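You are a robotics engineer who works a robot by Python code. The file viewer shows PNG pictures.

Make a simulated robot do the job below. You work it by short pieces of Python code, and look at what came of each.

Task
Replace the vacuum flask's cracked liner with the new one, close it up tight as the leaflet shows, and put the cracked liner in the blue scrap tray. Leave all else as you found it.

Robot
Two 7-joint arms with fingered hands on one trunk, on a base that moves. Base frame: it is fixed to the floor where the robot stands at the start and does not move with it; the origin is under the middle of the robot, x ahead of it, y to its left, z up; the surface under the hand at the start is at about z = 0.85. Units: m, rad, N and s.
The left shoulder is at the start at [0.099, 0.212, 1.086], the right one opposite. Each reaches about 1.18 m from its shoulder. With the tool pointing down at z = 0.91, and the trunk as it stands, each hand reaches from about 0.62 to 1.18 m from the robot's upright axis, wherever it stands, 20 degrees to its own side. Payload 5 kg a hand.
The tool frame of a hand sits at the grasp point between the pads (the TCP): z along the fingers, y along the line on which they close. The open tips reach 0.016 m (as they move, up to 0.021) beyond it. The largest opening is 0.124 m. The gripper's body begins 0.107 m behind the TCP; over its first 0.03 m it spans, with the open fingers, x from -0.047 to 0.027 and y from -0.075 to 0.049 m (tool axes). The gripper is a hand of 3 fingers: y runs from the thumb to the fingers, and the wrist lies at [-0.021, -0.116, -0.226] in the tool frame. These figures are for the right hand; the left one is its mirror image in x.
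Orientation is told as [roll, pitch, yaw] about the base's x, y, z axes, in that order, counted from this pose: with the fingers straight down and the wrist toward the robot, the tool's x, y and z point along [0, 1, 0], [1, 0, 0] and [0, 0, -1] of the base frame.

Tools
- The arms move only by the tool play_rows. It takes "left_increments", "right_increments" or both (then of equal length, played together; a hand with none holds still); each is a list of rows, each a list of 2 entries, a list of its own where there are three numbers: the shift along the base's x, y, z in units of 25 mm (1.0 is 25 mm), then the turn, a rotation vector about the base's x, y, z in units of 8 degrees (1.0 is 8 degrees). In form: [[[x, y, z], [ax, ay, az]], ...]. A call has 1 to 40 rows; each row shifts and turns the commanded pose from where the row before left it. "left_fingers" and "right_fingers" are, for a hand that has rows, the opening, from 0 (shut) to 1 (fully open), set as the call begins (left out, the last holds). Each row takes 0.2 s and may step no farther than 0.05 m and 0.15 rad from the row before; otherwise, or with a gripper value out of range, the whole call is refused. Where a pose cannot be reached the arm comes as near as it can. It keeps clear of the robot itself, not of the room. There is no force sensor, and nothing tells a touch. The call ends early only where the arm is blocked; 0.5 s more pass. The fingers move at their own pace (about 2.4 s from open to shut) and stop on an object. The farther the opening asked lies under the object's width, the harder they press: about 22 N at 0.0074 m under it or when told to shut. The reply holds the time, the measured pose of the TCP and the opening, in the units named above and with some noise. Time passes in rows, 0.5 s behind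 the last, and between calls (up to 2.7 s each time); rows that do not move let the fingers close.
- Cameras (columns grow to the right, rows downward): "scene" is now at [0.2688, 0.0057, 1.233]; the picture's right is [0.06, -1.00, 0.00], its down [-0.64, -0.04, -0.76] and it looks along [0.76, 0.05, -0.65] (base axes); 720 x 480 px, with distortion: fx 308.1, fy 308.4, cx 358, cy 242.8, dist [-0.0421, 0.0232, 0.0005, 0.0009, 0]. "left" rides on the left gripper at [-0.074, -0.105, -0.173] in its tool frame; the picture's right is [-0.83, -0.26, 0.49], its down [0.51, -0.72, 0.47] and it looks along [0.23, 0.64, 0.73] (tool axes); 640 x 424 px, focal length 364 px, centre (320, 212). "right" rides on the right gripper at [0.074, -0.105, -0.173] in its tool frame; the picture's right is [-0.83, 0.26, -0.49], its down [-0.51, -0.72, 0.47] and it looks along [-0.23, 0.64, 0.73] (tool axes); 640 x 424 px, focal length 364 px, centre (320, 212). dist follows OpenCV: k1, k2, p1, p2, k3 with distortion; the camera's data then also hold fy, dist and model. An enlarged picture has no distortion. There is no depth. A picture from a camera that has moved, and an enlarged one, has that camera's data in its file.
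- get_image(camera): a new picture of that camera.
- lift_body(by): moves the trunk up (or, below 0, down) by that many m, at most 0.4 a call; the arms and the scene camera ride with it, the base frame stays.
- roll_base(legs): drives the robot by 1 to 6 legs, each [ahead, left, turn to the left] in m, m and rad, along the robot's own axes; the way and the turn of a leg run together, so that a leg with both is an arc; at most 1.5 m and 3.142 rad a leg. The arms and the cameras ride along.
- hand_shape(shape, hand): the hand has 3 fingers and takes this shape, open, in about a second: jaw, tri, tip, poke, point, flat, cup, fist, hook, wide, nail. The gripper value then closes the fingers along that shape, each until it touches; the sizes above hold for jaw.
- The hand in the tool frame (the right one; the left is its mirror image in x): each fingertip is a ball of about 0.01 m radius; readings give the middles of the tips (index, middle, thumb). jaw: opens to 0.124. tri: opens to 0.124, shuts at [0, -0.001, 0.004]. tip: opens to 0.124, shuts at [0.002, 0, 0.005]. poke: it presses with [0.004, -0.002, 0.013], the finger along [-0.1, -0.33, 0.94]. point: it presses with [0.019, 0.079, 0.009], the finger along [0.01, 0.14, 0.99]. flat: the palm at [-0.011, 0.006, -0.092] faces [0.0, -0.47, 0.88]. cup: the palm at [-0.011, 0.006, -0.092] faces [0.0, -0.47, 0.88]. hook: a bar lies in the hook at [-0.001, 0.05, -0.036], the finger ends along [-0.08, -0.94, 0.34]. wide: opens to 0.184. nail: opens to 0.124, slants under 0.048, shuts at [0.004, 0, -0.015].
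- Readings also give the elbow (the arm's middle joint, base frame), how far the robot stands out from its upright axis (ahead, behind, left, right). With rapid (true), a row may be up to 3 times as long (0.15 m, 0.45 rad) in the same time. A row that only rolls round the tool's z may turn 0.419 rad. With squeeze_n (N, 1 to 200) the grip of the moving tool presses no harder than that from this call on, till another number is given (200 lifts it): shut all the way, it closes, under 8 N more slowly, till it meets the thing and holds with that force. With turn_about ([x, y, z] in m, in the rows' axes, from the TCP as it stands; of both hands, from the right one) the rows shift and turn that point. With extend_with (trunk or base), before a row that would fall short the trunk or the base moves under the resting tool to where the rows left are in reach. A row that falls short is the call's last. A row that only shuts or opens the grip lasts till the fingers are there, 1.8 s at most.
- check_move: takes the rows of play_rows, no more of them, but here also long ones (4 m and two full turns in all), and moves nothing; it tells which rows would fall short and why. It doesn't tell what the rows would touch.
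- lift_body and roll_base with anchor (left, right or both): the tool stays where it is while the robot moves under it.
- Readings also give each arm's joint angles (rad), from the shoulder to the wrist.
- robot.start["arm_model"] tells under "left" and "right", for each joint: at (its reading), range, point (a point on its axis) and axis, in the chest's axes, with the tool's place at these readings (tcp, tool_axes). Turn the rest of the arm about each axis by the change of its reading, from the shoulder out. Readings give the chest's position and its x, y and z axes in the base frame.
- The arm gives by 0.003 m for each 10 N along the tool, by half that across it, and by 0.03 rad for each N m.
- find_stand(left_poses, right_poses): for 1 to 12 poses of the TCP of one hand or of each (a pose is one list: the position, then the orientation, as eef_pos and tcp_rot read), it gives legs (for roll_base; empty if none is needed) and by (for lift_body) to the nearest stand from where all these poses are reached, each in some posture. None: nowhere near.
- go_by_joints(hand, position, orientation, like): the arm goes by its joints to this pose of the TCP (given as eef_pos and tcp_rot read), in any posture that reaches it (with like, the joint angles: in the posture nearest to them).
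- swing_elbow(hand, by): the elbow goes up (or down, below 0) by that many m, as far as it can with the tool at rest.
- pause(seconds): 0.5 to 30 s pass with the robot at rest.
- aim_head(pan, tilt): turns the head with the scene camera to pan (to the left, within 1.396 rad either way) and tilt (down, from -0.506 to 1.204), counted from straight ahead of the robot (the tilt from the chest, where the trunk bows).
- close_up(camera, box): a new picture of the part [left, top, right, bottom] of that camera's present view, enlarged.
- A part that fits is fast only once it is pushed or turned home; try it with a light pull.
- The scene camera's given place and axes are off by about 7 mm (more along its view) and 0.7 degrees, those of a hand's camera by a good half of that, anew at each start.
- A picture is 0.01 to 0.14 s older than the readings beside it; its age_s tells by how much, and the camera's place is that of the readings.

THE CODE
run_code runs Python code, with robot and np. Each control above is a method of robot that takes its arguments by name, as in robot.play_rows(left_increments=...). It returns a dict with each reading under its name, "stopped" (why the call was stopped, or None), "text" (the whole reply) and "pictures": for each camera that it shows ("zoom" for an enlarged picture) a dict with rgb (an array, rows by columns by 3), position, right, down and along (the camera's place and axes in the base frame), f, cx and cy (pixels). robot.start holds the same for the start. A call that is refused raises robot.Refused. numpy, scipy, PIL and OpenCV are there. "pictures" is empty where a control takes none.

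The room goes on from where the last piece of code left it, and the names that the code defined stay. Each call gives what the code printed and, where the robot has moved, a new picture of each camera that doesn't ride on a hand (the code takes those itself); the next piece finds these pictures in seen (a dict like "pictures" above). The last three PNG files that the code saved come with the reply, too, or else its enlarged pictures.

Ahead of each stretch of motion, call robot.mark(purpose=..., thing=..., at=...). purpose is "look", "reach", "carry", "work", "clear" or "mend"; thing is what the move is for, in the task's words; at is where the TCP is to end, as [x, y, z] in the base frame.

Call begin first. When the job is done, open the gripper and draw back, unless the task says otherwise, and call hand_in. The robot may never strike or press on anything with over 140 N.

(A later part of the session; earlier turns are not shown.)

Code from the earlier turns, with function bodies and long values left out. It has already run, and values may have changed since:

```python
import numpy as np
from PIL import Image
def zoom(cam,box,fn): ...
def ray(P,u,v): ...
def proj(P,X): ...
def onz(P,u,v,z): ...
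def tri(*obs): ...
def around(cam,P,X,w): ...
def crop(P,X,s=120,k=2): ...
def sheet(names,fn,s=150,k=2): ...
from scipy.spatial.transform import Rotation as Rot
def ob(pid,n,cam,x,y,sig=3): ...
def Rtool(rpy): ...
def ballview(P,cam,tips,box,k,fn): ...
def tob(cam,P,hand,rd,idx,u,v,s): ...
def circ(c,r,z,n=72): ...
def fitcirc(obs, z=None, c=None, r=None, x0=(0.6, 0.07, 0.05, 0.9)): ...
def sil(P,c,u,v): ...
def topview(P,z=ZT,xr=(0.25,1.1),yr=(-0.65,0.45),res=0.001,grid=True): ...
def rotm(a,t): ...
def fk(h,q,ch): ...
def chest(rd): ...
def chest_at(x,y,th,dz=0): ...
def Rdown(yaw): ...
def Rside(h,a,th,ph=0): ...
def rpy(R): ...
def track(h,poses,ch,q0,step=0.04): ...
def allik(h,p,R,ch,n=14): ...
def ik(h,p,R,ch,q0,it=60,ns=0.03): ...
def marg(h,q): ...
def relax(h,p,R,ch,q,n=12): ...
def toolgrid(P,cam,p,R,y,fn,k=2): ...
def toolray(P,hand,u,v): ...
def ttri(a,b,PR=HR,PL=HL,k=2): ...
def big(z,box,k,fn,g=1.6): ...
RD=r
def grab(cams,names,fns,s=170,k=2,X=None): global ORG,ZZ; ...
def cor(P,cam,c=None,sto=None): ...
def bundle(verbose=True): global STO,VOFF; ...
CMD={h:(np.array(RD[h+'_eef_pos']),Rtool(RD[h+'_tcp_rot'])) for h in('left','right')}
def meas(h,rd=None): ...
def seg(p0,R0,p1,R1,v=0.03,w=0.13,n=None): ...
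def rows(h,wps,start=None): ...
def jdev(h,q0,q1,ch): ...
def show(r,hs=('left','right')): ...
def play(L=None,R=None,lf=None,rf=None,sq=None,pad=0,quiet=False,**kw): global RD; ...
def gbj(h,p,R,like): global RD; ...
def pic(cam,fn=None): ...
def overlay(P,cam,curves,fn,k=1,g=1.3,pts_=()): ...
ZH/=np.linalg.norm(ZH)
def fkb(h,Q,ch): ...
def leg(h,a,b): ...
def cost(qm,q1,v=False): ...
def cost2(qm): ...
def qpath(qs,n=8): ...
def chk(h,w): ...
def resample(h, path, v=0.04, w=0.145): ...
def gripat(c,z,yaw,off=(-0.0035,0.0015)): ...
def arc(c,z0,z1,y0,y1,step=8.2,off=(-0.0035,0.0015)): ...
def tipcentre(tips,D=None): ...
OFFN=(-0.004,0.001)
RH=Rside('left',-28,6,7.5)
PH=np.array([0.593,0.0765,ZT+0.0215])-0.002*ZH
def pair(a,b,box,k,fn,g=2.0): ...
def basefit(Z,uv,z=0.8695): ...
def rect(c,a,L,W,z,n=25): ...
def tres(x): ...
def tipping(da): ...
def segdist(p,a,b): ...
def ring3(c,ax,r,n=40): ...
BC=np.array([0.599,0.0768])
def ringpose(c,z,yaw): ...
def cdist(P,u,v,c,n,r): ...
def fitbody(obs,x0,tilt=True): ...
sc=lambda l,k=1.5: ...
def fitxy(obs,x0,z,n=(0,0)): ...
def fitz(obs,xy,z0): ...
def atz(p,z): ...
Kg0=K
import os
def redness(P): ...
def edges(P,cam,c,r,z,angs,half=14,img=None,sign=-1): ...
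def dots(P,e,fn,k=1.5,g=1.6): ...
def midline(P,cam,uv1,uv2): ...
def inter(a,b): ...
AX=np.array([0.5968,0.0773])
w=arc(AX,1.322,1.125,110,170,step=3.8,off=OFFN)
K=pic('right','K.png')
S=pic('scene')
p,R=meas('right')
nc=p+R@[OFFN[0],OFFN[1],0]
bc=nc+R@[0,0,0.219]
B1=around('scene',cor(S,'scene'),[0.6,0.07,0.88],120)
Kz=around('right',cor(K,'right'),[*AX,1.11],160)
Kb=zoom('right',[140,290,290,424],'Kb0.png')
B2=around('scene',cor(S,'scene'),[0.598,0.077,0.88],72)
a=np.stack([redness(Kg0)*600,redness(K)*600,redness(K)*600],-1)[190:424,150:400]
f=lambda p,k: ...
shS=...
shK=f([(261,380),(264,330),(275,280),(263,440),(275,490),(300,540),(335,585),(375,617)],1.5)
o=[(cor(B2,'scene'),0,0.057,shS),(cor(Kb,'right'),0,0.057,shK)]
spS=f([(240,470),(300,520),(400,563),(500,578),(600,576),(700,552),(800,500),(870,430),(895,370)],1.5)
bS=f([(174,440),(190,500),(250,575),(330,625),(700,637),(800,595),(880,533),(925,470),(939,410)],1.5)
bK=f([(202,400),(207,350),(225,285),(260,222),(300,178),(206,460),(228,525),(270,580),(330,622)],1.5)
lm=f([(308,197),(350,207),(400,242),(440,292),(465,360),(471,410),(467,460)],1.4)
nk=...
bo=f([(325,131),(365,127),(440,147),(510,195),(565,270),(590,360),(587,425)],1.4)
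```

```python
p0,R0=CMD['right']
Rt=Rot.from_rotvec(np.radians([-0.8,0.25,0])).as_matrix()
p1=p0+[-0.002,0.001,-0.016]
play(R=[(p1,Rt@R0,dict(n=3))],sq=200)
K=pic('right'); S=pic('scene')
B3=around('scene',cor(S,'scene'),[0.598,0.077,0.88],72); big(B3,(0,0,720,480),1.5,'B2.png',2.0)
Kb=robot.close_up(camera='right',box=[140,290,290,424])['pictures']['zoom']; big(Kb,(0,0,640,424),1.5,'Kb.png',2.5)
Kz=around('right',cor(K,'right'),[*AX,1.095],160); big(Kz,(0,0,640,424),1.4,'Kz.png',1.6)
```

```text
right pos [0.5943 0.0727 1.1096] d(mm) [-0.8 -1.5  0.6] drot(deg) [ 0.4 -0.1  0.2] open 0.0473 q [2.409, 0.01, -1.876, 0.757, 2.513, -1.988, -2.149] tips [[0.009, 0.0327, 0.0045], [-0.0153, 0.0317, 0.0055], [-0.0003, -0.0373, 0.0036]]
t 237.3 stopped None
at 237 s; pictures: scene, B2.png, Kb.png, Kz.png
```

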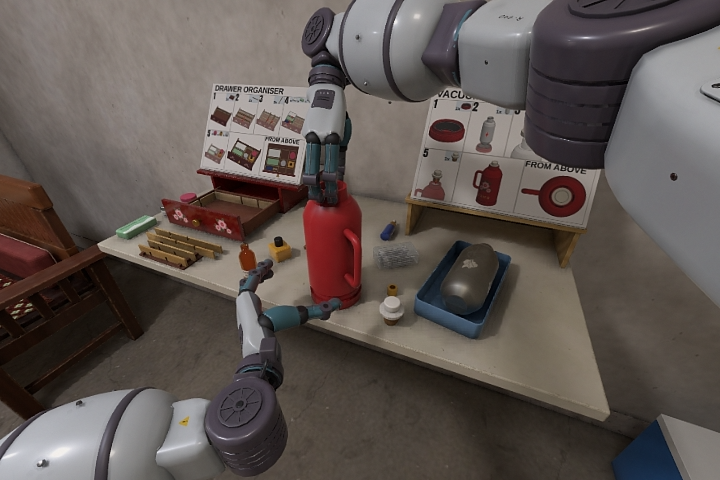

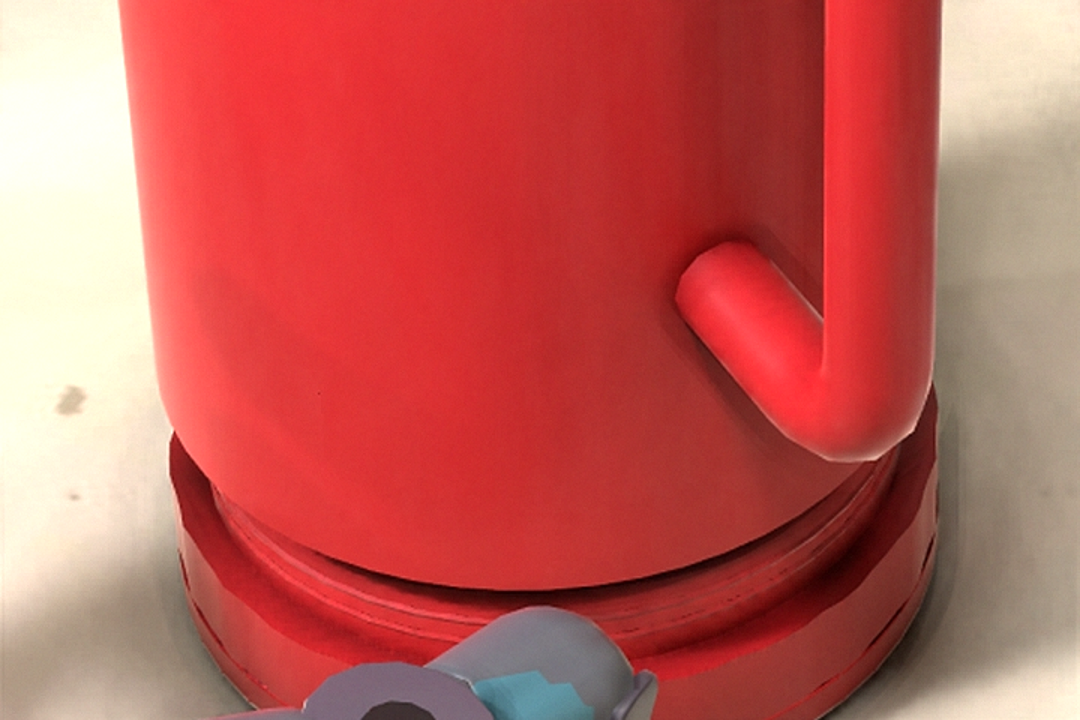

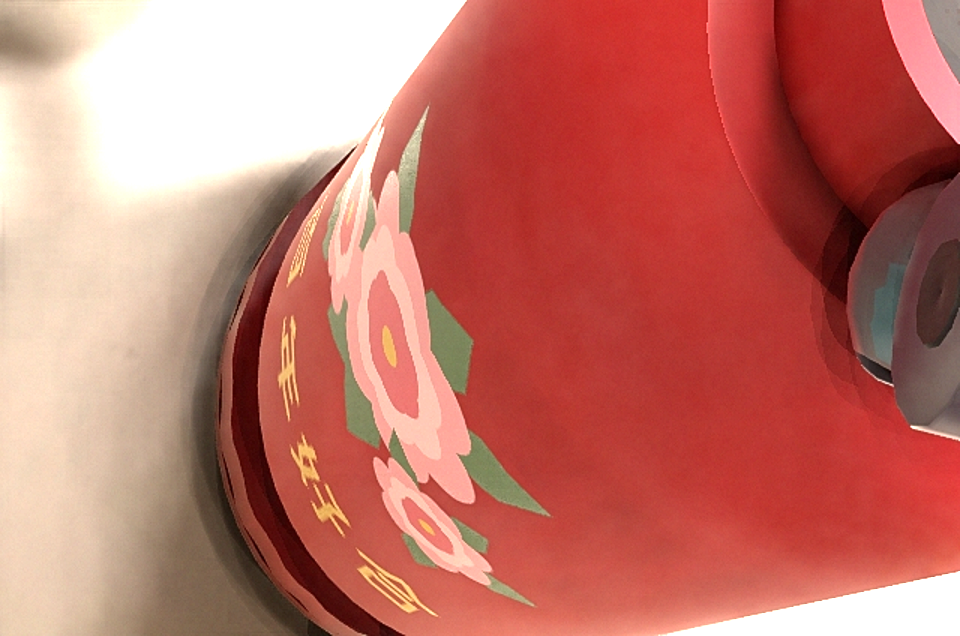

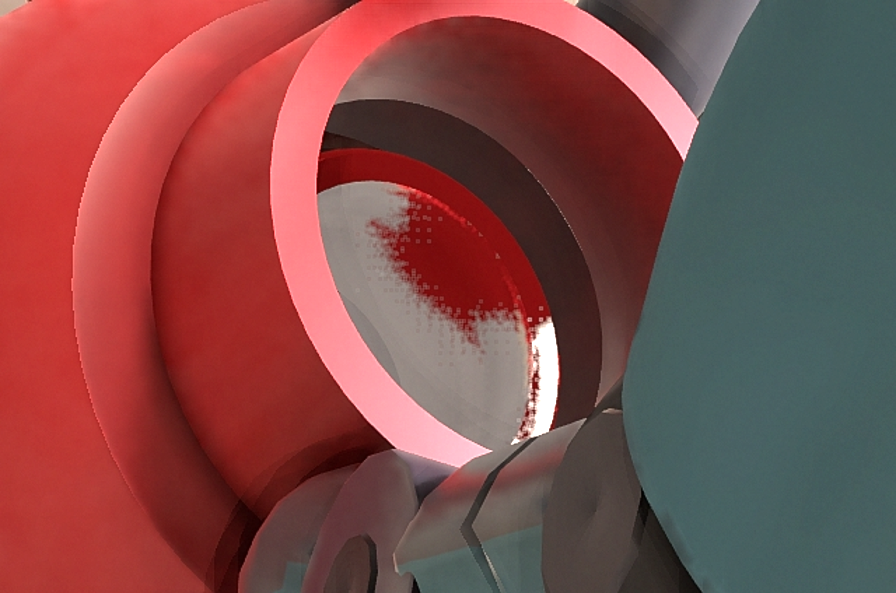

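```python
p0,R0=CMD['right']
play(R=[(p0+[0,0,-0.014],R0,dict(n=4))],sq=200)
K=pic('right'); S=pic('scene')
B4=around('scene',cor(S,'scene'),[0.598,0.077,0.88],72); big(B4,(0,0,720,480),1.5,'B2.png',2.0)
Kz=around('right',cor(K,'right'),[*AX,1.085],160); big(Kz,(0,0,640,424),1.4,'Kz.png',1.6)
```

```text
right pos [0.5943 0.0731 1.0972] d(mm) [-0.8 -1.1  2.2] drot(deg) [-0.1 -0.3  0.1] open 0.0472 q [2.426, 0.007, -1.92, 0.763, 2.541, -1.974, -2.161] tips [[0.009, 0.0327, 0.0045], [-0.0153, 0.0317, 0.0055], [-0.0002, -0.0384, 0.0038]]
t 238.5 stopped None
at 239 s; pictures: scene, B2.png, Kz.png
```

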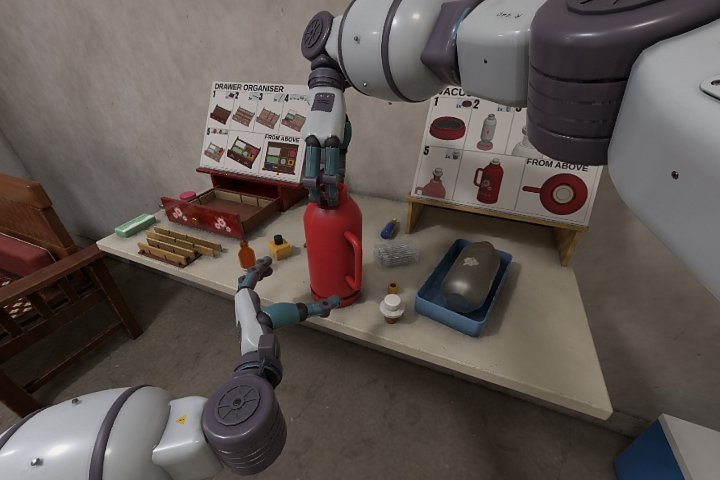

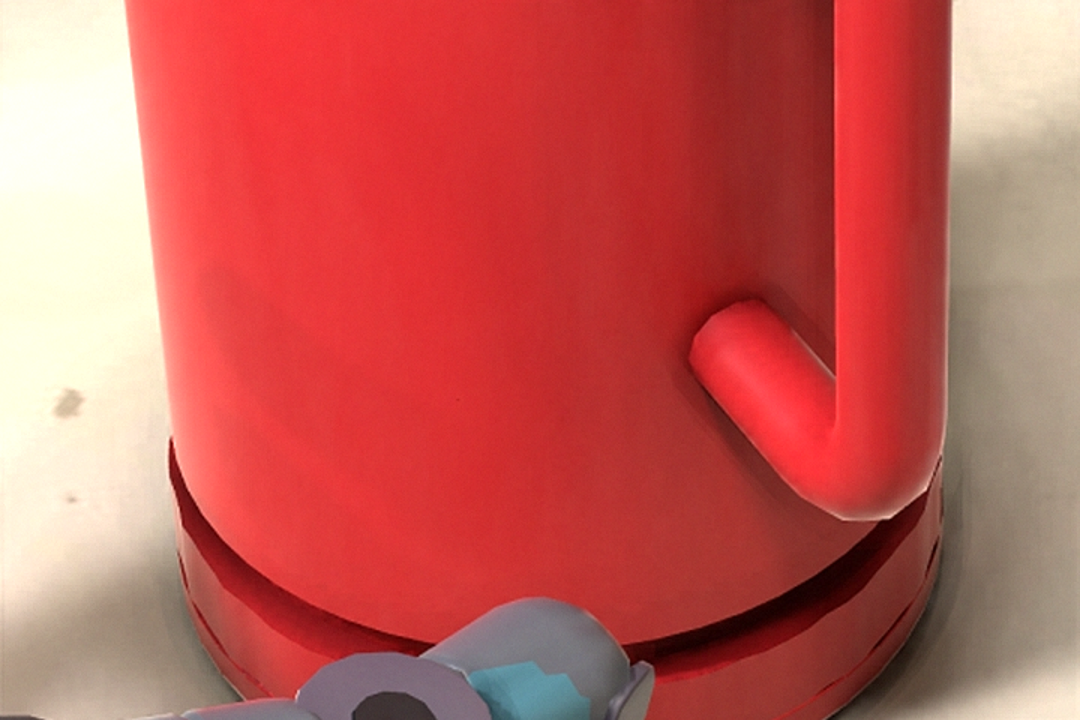

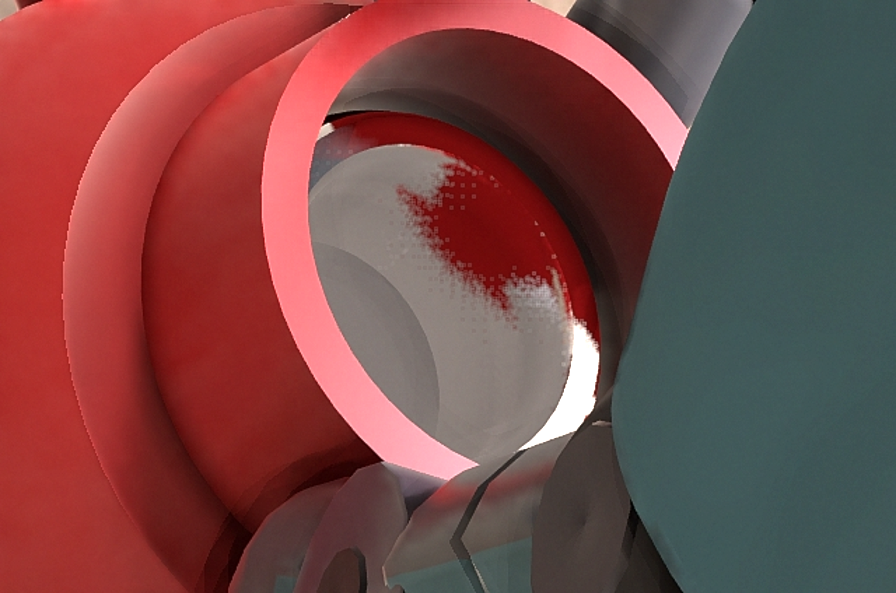

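```python
def spin(h,ax,deg,dz0,dz1,step=8.2,start=None):
    p,R=start or CMD[h]; n=int(np.ceil(abs(deg)/step)); out=[]; a=np.array([ax[0],ax[1],0.])
    for k in range(1,n+1):
        Rz=Rot.from_rotvec([0,0,np.radians(deg*k/n)]).as_matrix()
        out.append((a+Rz@(p-a)+[0,0,dz0+(dz1-dz0)*k/n],Rz@R,dict(n=1)))
    return out
Ba=around('scene',cor(S,'scene'),[0.6,0.07,0.88],120)
AX=np.array([0.5980,0.0773])
w=spin('right',AX,-276,-0.0023,-0.0055)
print(len(w),chk('right',w),w[-1][0])
robot.mark(purpose='work',thing='shell: screw it onto the base',at=[*w[-1][0]])
play(R=w[:17],sq=200)
S=pic('scene'); Bb=around('scene',cor(S,'scene'),[0.6,0.07,0.88],120)
pair(Ba,Bb,(180,260,530,420),3,'seam.png')
```

```text
34 every row is in reach [0.6008 0.0741 1.0895]
right pos [0.5985 0.0822 1.0954] d(mm) [0.4 0.6 4.3] drot(deg) [0.5 0.2 0.3] open 0.0482 q [2.679, 0.403, -2.037, 1.674, 1.66, -0.782, 0.744] tips [[0.0077, 0.0319, 0.0051], [-0.0163, 0.032, 0.0039], [0.0, -0.0375, 0.0036]]
t 242.3 stopped None
at 242 s; pictures: scene, seam.png
```

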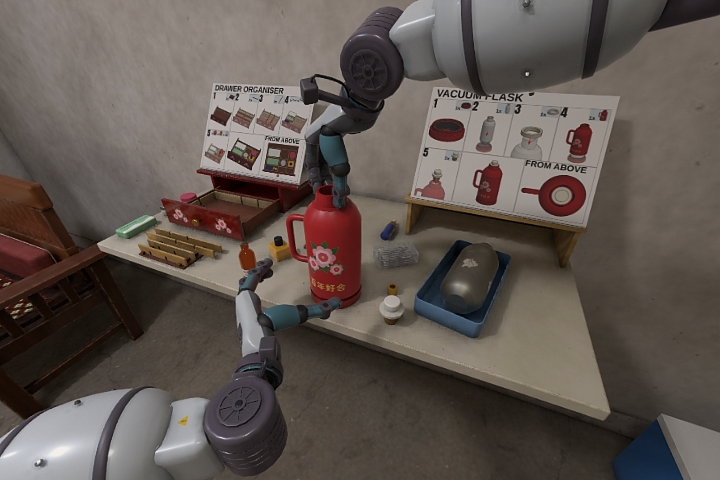

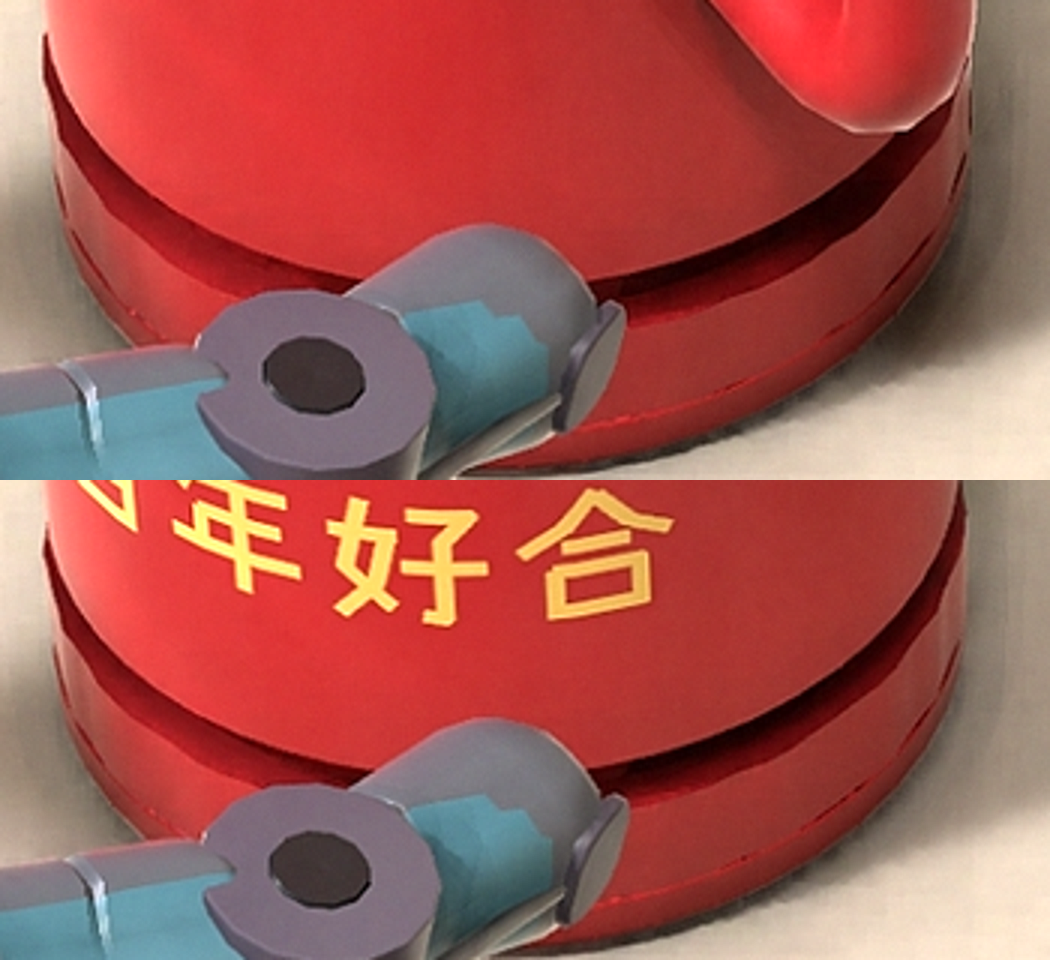

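```python
play(R=w[17:],sq=200)
S=pic('scene'); Bc=around('scene',cor(S,'scene'),[0.6,0.07,0.88],120)
pair(Ba,Bc,(180,260,530,420),3,'seam.png'); K=pic('right','K.png')
```

```text
right pos [0.601  0.0732 1.0945] d(mm) [ 0.2 -0.9  5. ] drot(deg) [ 0.  -0.   0.1] open 0.0479 q [2.557, -0.063, -2.026, 1.045, 1.957, -2.021, 2.772] tips [[0.0087, 0.0315, 0.0051], [-0.016, 0.0314, 0.0052], [0.0, -0.0375, 0.0036]]
t 246.3 stopped None
at 246 s; pictures: scene, seam.png, K.png
```

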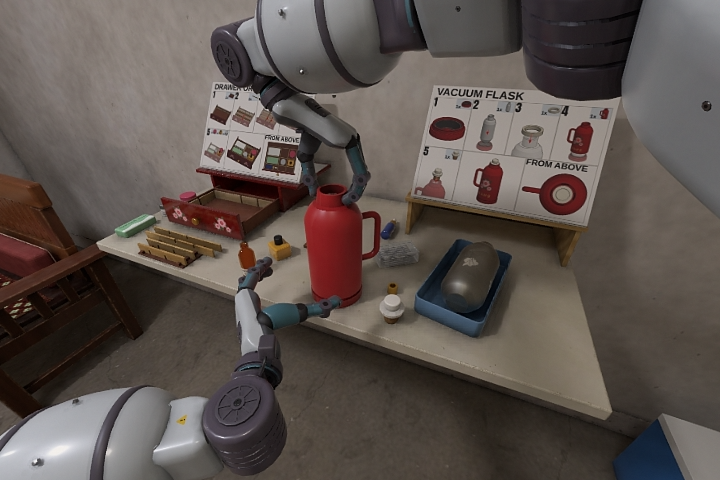

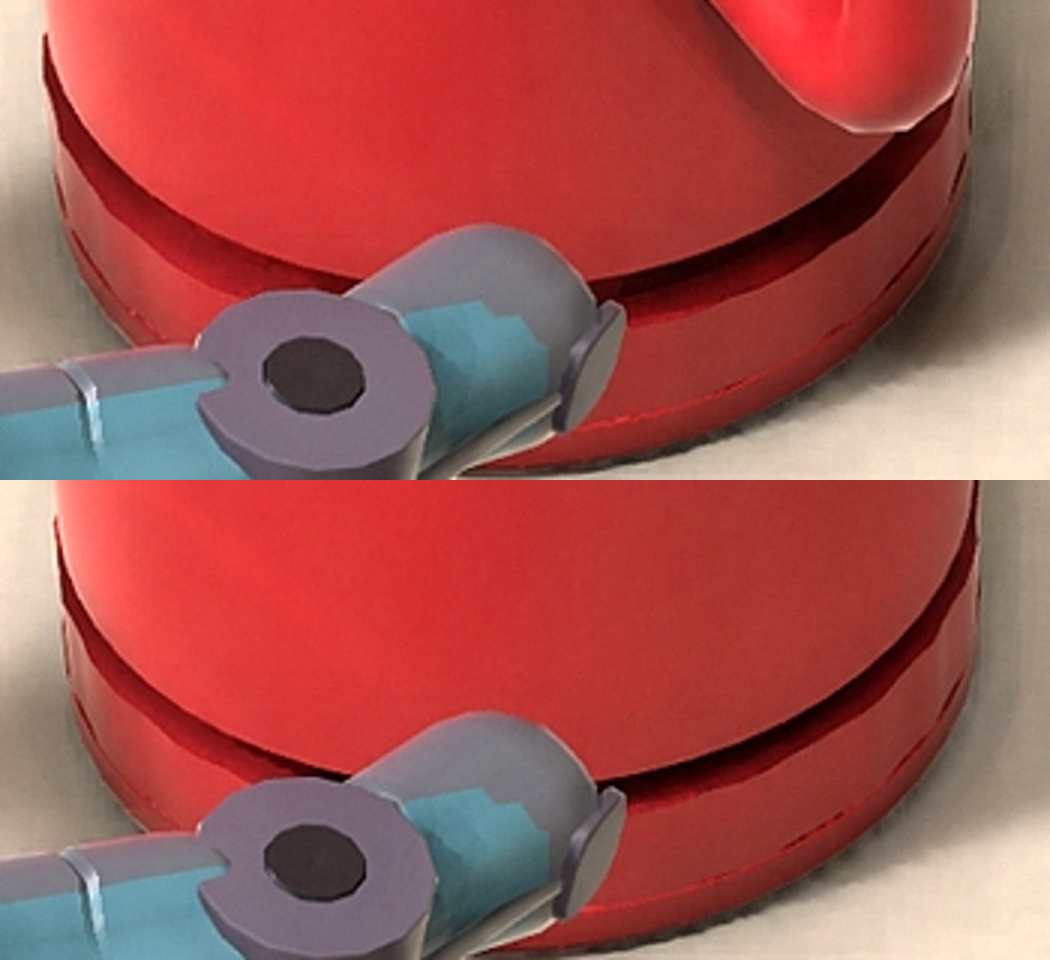

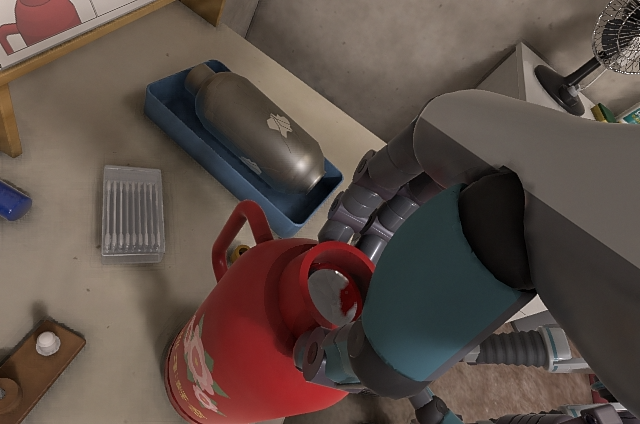

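```python
OFF2=(-0.0035,-0.001)
def roll(c,z,y0,y1,step=14):
    n=int(np.ceil(abs(y1-y0)/step)); return [(np.array([c[0],c[1],z]),Rdown(y0+(y1-y0)*k/n),dict(n=1)) for k in range(1,n+1)]
AX=np.array([0.5980,0.0770])
p0,R0=CMD['right']
w=[(p0+[0,0,0.004],R0,dict(n=2)),(atz(AX,1.097),Rdown(-104),dict(n=1))]+roll(AX,1.097,-104,164)+[(*gripat(AX,1.0935,170,OFF2),dict(n=2))]
print(len(rows('right',w)),chk('right',w))
robot.mark(purpose='reach',thing="shell's neck, for the next screwing stroke",at=[*w[-1][0]])
play(R=w,rf=0.66,sq=200)
S=pic('scene'); Bd=around('scene',cor(S,'scene'),[0.6,0.07,0.88],120)
pair(Bc,Bd,(180,260,530,420),3,'seam.png'); K=pic('right','K.png')
```

```text
25 every row is in reach
right pos [0.5958 0.0715 1.092 ] d(mm) [-0.6 -2.2 -1.5] drot(deg) [ 0.   0.1 -0. ] open 0.0801 q [2.327, 0.038, -1.689, 0.777, 2.347, -2.014, -2.089] tips [[0.0078, 0.0499, 0.0046], [-0.0168, 0.0508, 0.0051], [-0.0001, -0.052, 0.0027]]
t 252.6 stopped None
at 253 s; pictures: scene, seam.png, K.png
```

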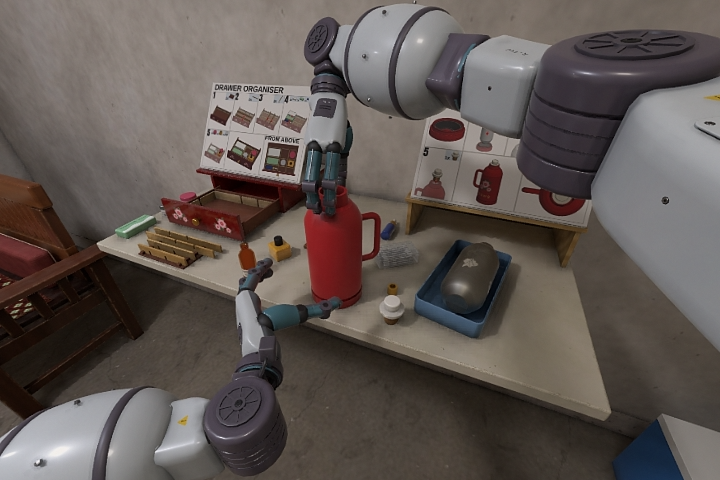

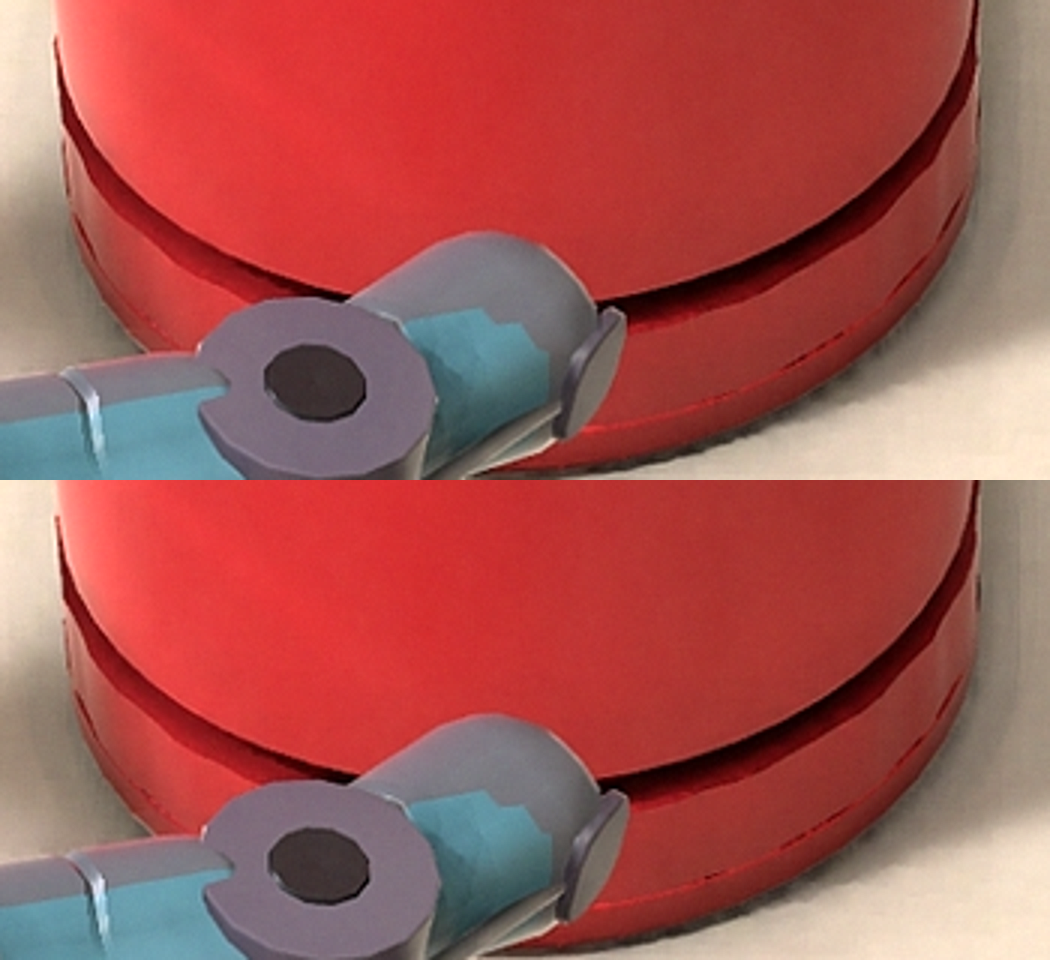

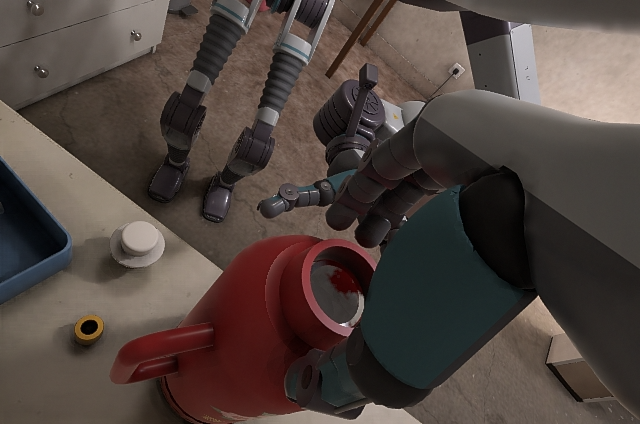

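```python
play(R=[(*CMD['right'],dict(n=1))],rf=0.0,sq=200,pad=1)
w=spin('right',AX,-276,-0.004,-0.0072)
print(len(w),chk('right',w),w[-1][0])
robot.mark(purpose='work',thing='shell: screw it onto the base',at=[*w[-1][0]])
play(R=w,sq=200)
S=pic('scene'); Be=around('scene',cor(S,'scene'),[0.6,0.07,0.88],120)
pair(Bd,Be,(180,260,530,420),3,'seam.png'); K=pic('right','K.png')
```

```text
right pos [0.596  0.0713 1.0924] d(mm) [-0.4 -2.4 -1.1] drot(deg) [ 0.1  0.1 -0.1] open 0.0496 q [2.327, 0.037, -1.688, 0.773, 2.349, -2.016, -2.087] tips [[0.0095, 0.0345, 0.0048], [-0.0166, 0.0342, 0.0053], [0.0013, -0.0373, 0.0038]]
t 254.5 stopped None
34 every row is in reach [0.6011 0.0751 1.0863]
right pos [0.6005 0.0731 1.0879] d(mm) [-0.6 -2.   1.6] drot(deg) [-0.2 -0.2  0.3] open 0.0493 q [2.543, -0.066, -2.035, 1.042, 1.962, -2.014, 2.763] tips [[0.0086, 0.0313, 0.0044], [-0.0158, 0.033, 0.0041], [-0.0009, -0.0371, 0.003]]
t 261.8 stopped None
at 262 s; pictures: scene, seam.png, K.png
```

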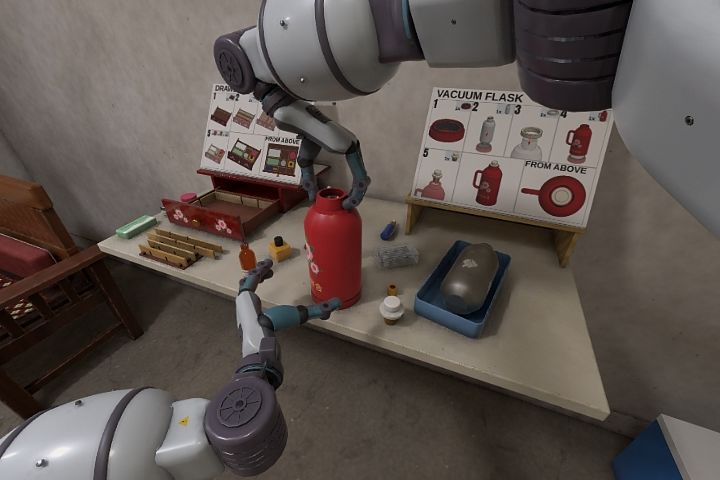

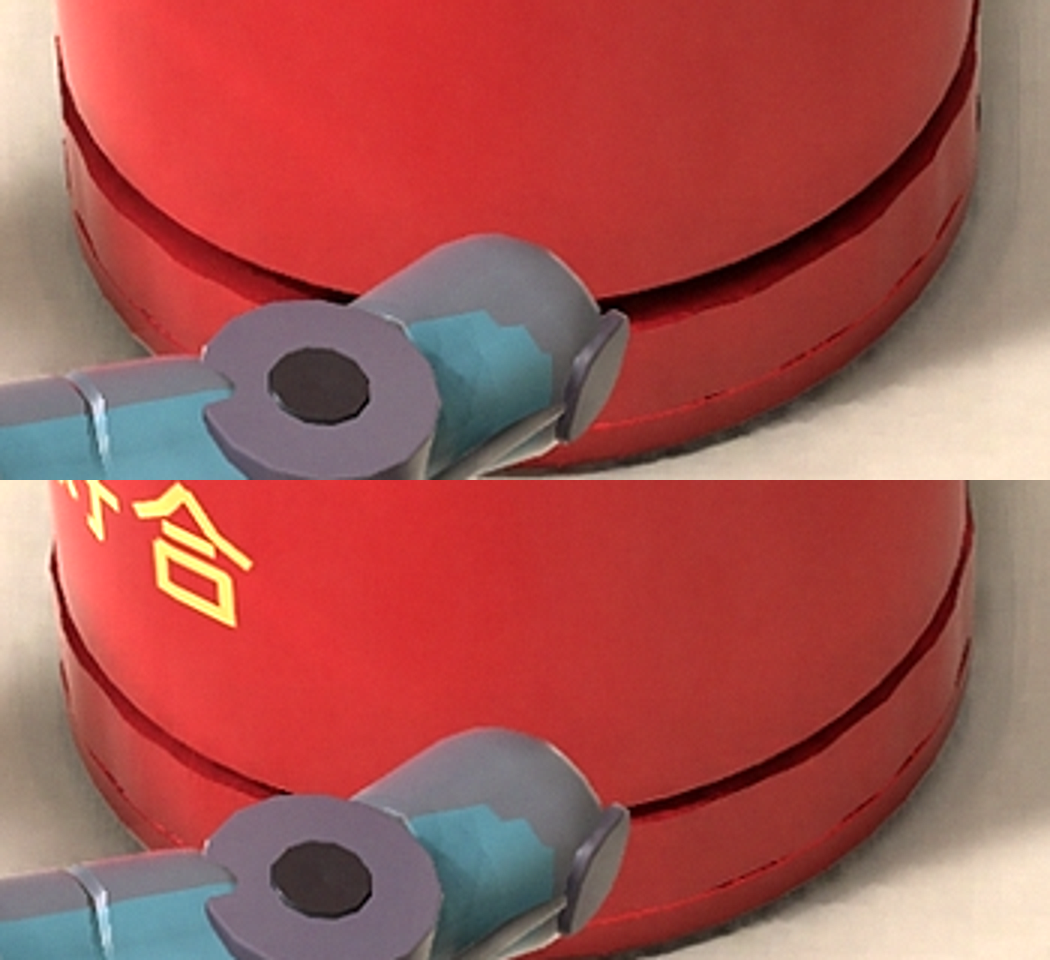

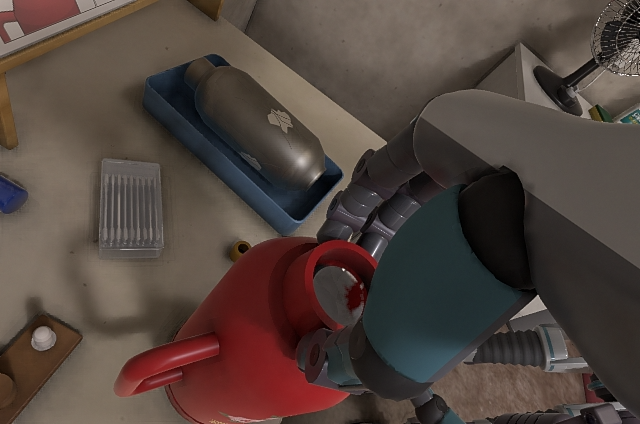

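```python
B5=around('scene',cor(S,'scene'),[0.598,0.077,0.88],72)
overlay(B5,'scene',[circ((0.598,0.076),0.0583,0.8695),circ((0.598,0.076),0.058,0.849)],'B2.png',1.5,2.0)
print(PH,ZH,np.round(RH,3))
print(RD['left_joint angles'],RD['left_fingertips'])
FC=np.array([0.598,0.0760])
PH=np.array([*FC,0.8685])-0.005*ZH
wl=[(PH-0.085*ZH+[0,0,0.035],Rside('left',-29,6,6),dict(n=7)),(PH-0.05*ZH+[0,0,0.012],RH,dict(n=5)),(PH-0.02*ZH+[0,0,0.005],RH,dict(n=5)),(PH+[0,0,0.003],RH,dict(n=4))]
print(chk('left',wl))
for p,R,_ in wl:
    t=p+np.array(RD['left_fingertips'])@R.T; print(np.round(t,4).tolist(),np.round(np.linalg.norm(t[:,:2]-FC,axis=1),4))
```

```text
[0.5912 0.0774 0.8685] [ 0.8829 -0.4695  0.    ] [[-0.03   0.478  0.878]
 [ 0.164  0.869 -0.467]
 [-0.986  0.13  -0.105]]
[1.257, 0.909, -1.255, 2.33, -0.581, -1.445, 2.96] [[-0.0086, 0.0811, -0.0006], [0.0159, 0.082, -0.0015], [0.0001, -0.0823, -0.0022]]
every row is in reach
[[0.5582, 0.1874, 0.9205], [0.5569, 0.1921, 0.8965], [0.4761, 0.0482, 0.8951]] [0.1183 0.1232 0.125 ]
[[0.5879, 0.1712, 0.8996], [0.5868, 0.1764, 0.8756], [0.5082, 0.0313, 0.8699]] [0.0957 0.101  0.1003]
[[0.6144, 0.1571, 0.8926], [0.6133, 0.1623, 0.8686], [0.5347, 0.0173, 0.8629]] [0.0827 0.0876 0.0864]
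[[0.632, 0.1477, 0.8906], [0.6309, 0.1529, 0.8666], [0.5524, 0.0079, 0.8609]] [0.0794 0.0837 0.082 ]
at 262 s; pictures: scene, B2.png
```

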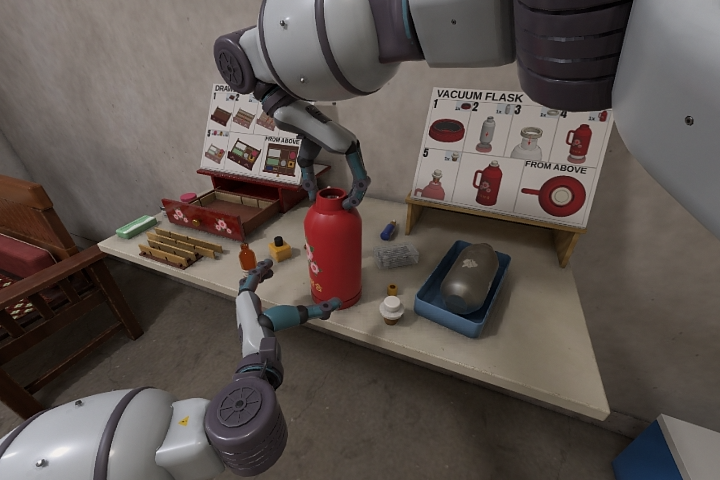

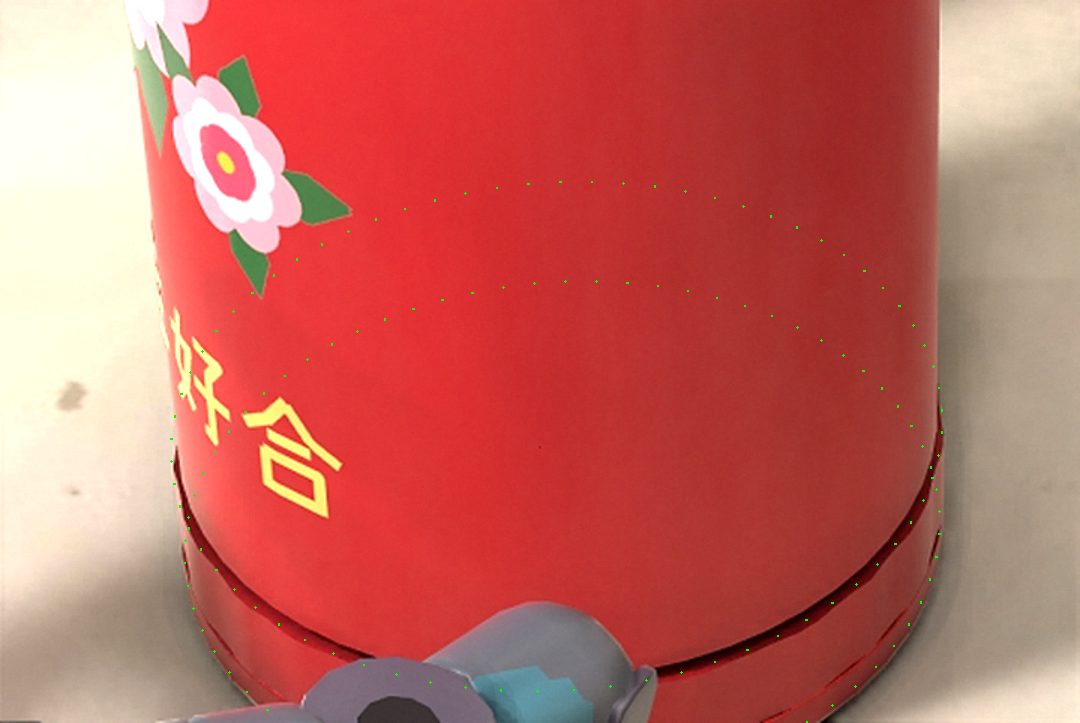

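```python
def oncyl(P,u,v,c,r):
    o=P['position']; d=onz(P,u,v,0.0)-o; d/=np.linalg.norm(d)
    a=d[:2]@d[:2]; b=2*d[:2]@(o[:2]-c); cc=(o[:2]-c)@(o[:2]-c)-r*r; t=(-b-np.sqrt(b*b-4*a*cc))/(2*a); return o+t*d
Q=cor(B4,'scene'); c=np.array([0.598,0.077])
for uv in [(735,345),(745,298),(692,360)]:
    X=oncyl(Q,*f(uv,1.5),c,0.057); print(X,np.degrees(np.arctan2(*(X[:2]-c)[::-1])))
X=oncyl(Q,*f((550,648),1.5),c,0.057); print('rim',X)
Q=cor(Bc,'scene'); big(Bc,(360,0,720,300),3,'h.png',1.6)
for uv in [(600,30)]: pass
```

```text
[0.5507 0.0451 0.926 ] -146.01333021077838
[0.5517 0.0437 0.9333] -144.25292482611803
[0.5474 0.0507 0.9259] -152.56406486164494
rim [0.5413 0.0714 0.8785]
at 262 s; pictures: h.png
```

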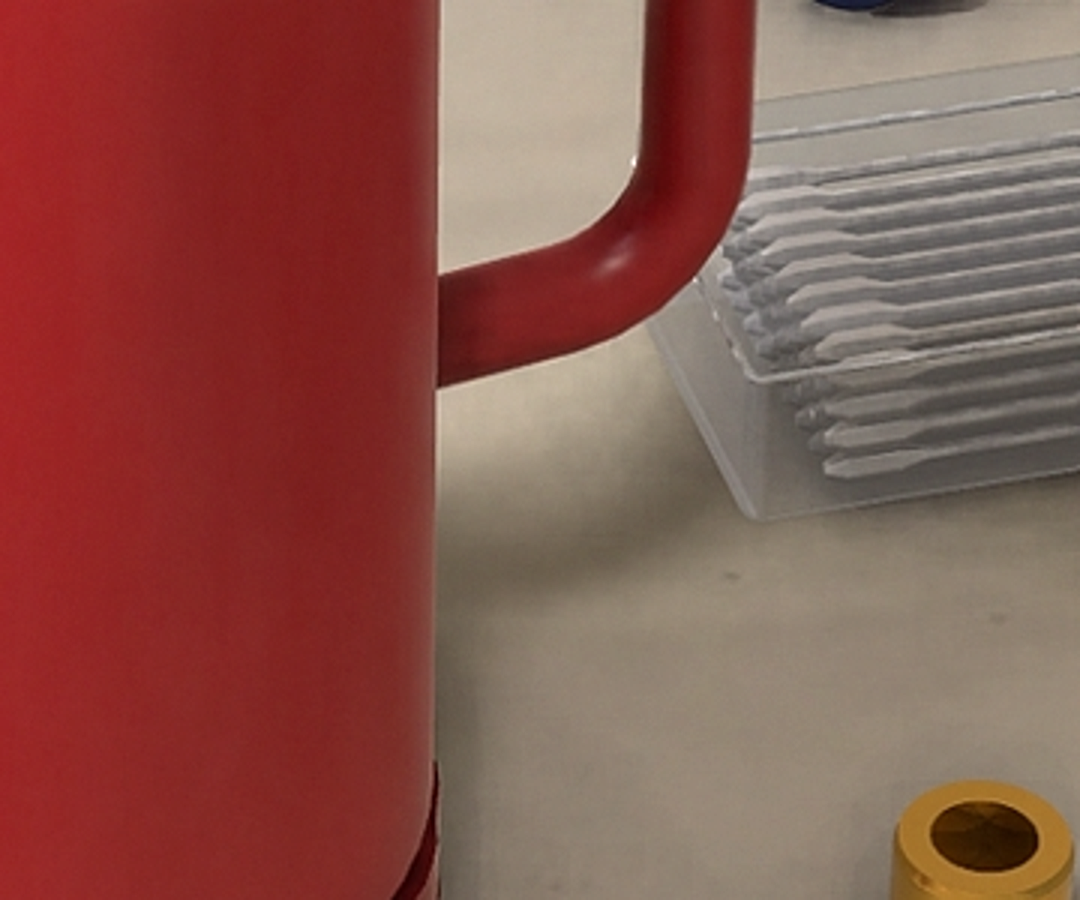

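```python
AX=np.array([0.5982,0.0772])
p0,R0=CMD['right']
w=[(p0+[0,0,0.003],R0,dict(n=2)),(atz(AX,1.093),Rdown(-104),dict(n=1))]+roll(AX,1.093,-104,164)+[(*gripat(AX+[0,0.0005],1.090,170,OFF2),dict(n=2))]
print(len(rows('right',w)),chk('right',w))
robot.mark(purpose='reach',thing="shell's neck, for the next screwing stroke",at=[*w[-1][0]])
play(R=w,rf=0.66,sq=200)
play(R=[(*CMD['right'],dict(n=1))],rf=0.0,sq=200,pad=1)
S=pic('scene'); Bf=around('scene',cor(S,'scene'),[0.6,0.07,0.88],120)
w=spin('right',AX,-278,-0.0045,-0.0068)
print(len(w),chk('right',w),w[-1][0])
robot.mark(purpose='work',thing='shell: screw it onto the base',at=[*w[-1][0]])
play(R=w[:20],sq=200)
S=pic('scene'); Bg=around('scene',cor(S,'scene'),[0.6,0.07,0.88],120)
pair(Bf,Bg,(180,260,530,420),3,'seam.png')
```

```text
25 every row is in reach
right pos [0.5972 0.0739 1.0899] d(mm) [ 0.6 -0.5 -0.1] drot(deg) [ 0.1  0.  -0. ] open 0.0807 q [2.344, 0.03, -1.717, 0.766, 2.374, -2.009, -2.1] tips [[0.0085, 0.0512, 0.0045], [-0.0144, 0.0499, 0.0041], [-0.0004, -0.0518, 0.0034]]
t 267.4 stopped None
right pos [0.5969 0.0741 1.0883] d(mm) [ 0.3 -0.3 -1.7] drot(deg) [0.1 0.1 0.1] open 0.048 q [2.34, 0.03, -1.716, 0.764, 2.374, -2.011, -2.1] tips [[0.0096, 0.0342, 0.0049], [-0.016, 0.034, 0.0052], [-0.0001, -0.0354, 0.0043]]
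t 269.6 stopped None
34 every row is in reach [0.6007 0.0752 1.0832]
right pos [0.5984 0.0798 1.0879] d(mm) [-0.5 -0.5  3.8] drot(deg) [ 0.4 -0.4  0. ] open 0.0479 q [2.649, 0.354, -1.962, 1.709, 1.4, -1.089, 1.319] tips [[0.0088, 0.0332, 0.0057], [-0.016, 0.034, 0.0052], [-0.0012, -0.0358, 0.0034]]
t 274.1 stopped None
at 274 s; pictures: scene, seam.png
```

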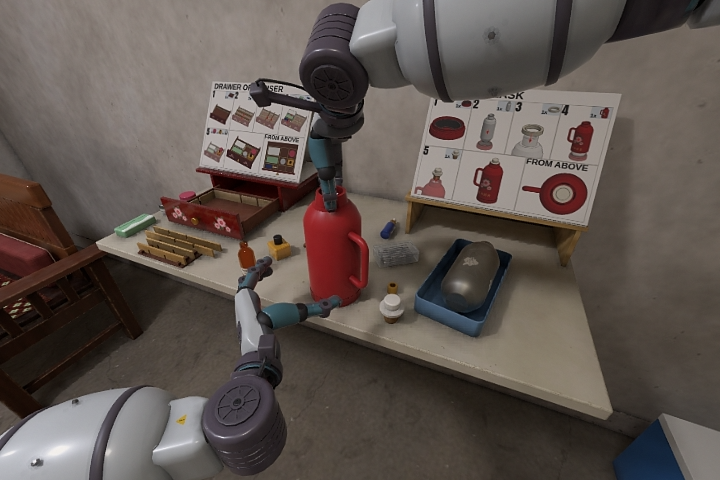

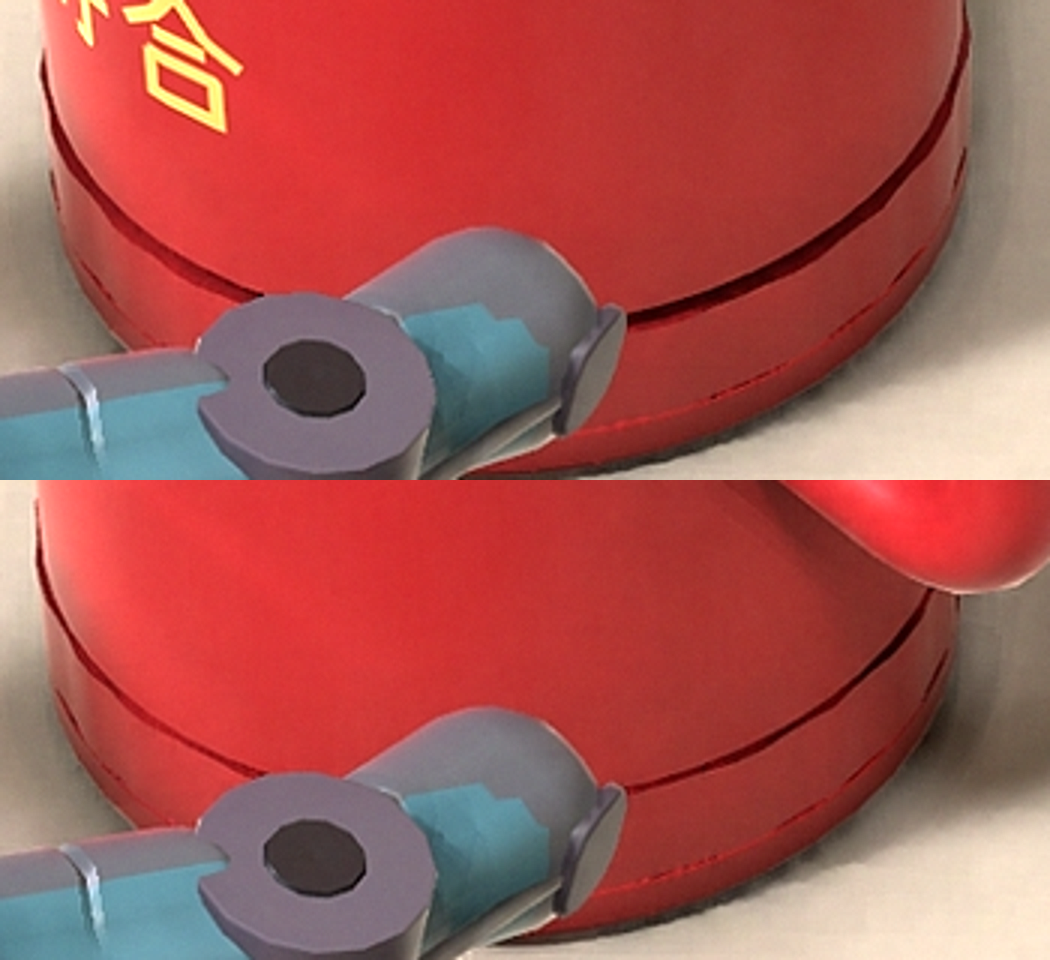

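```python
play(R=w[20:27],sq=200)
S=pic('scene'); Bh=around('scene',cor(S,'scene'),[0.6,0.07,0.88],120)
play(R=w[27:],sq=200)
S=pic('scene'); Bi=around('scene',cor(S,'scene'),[0.6,0.07,0.88],120)
pair(Bh,Bi,(180,260,530,420),3,'seam.png'); K=pic('right','K.png')
```

```text
right pos [0.6018 0.0773 1.0869] d(mm) [ 0.6 -1.   3.2] drot(deg) [ 0.1 -0.2  0.4] open 0.0479 q [2.585, 0.14, -1.906, 1.48, 1.504, -1.707, 2.107] tips [[0.0088, 0.0332, 0.0057], [-0.016, 0.034, 0.0052], [-0.002, -0.0362, 0.003]]
t 275.8 stopped None
right pos [0.6014 0.074  1.0869] d(mm) [ 0.7 -1.2  3.7] drot(deg) [ 0.1 -0.3  0.3] open 0.0479 q [2.548, -0.073, -2.042, 1.023, 1.984, -2.019, 2.786] tips [[0.0088, 0.0332, 0.0057], [-0.016, 0.034, 0.0052], [-0.0016, -0.0376, 0.0043]]
t 277.5 stopped None
at 277 s; pictures: scene, seam.png, K.png
```

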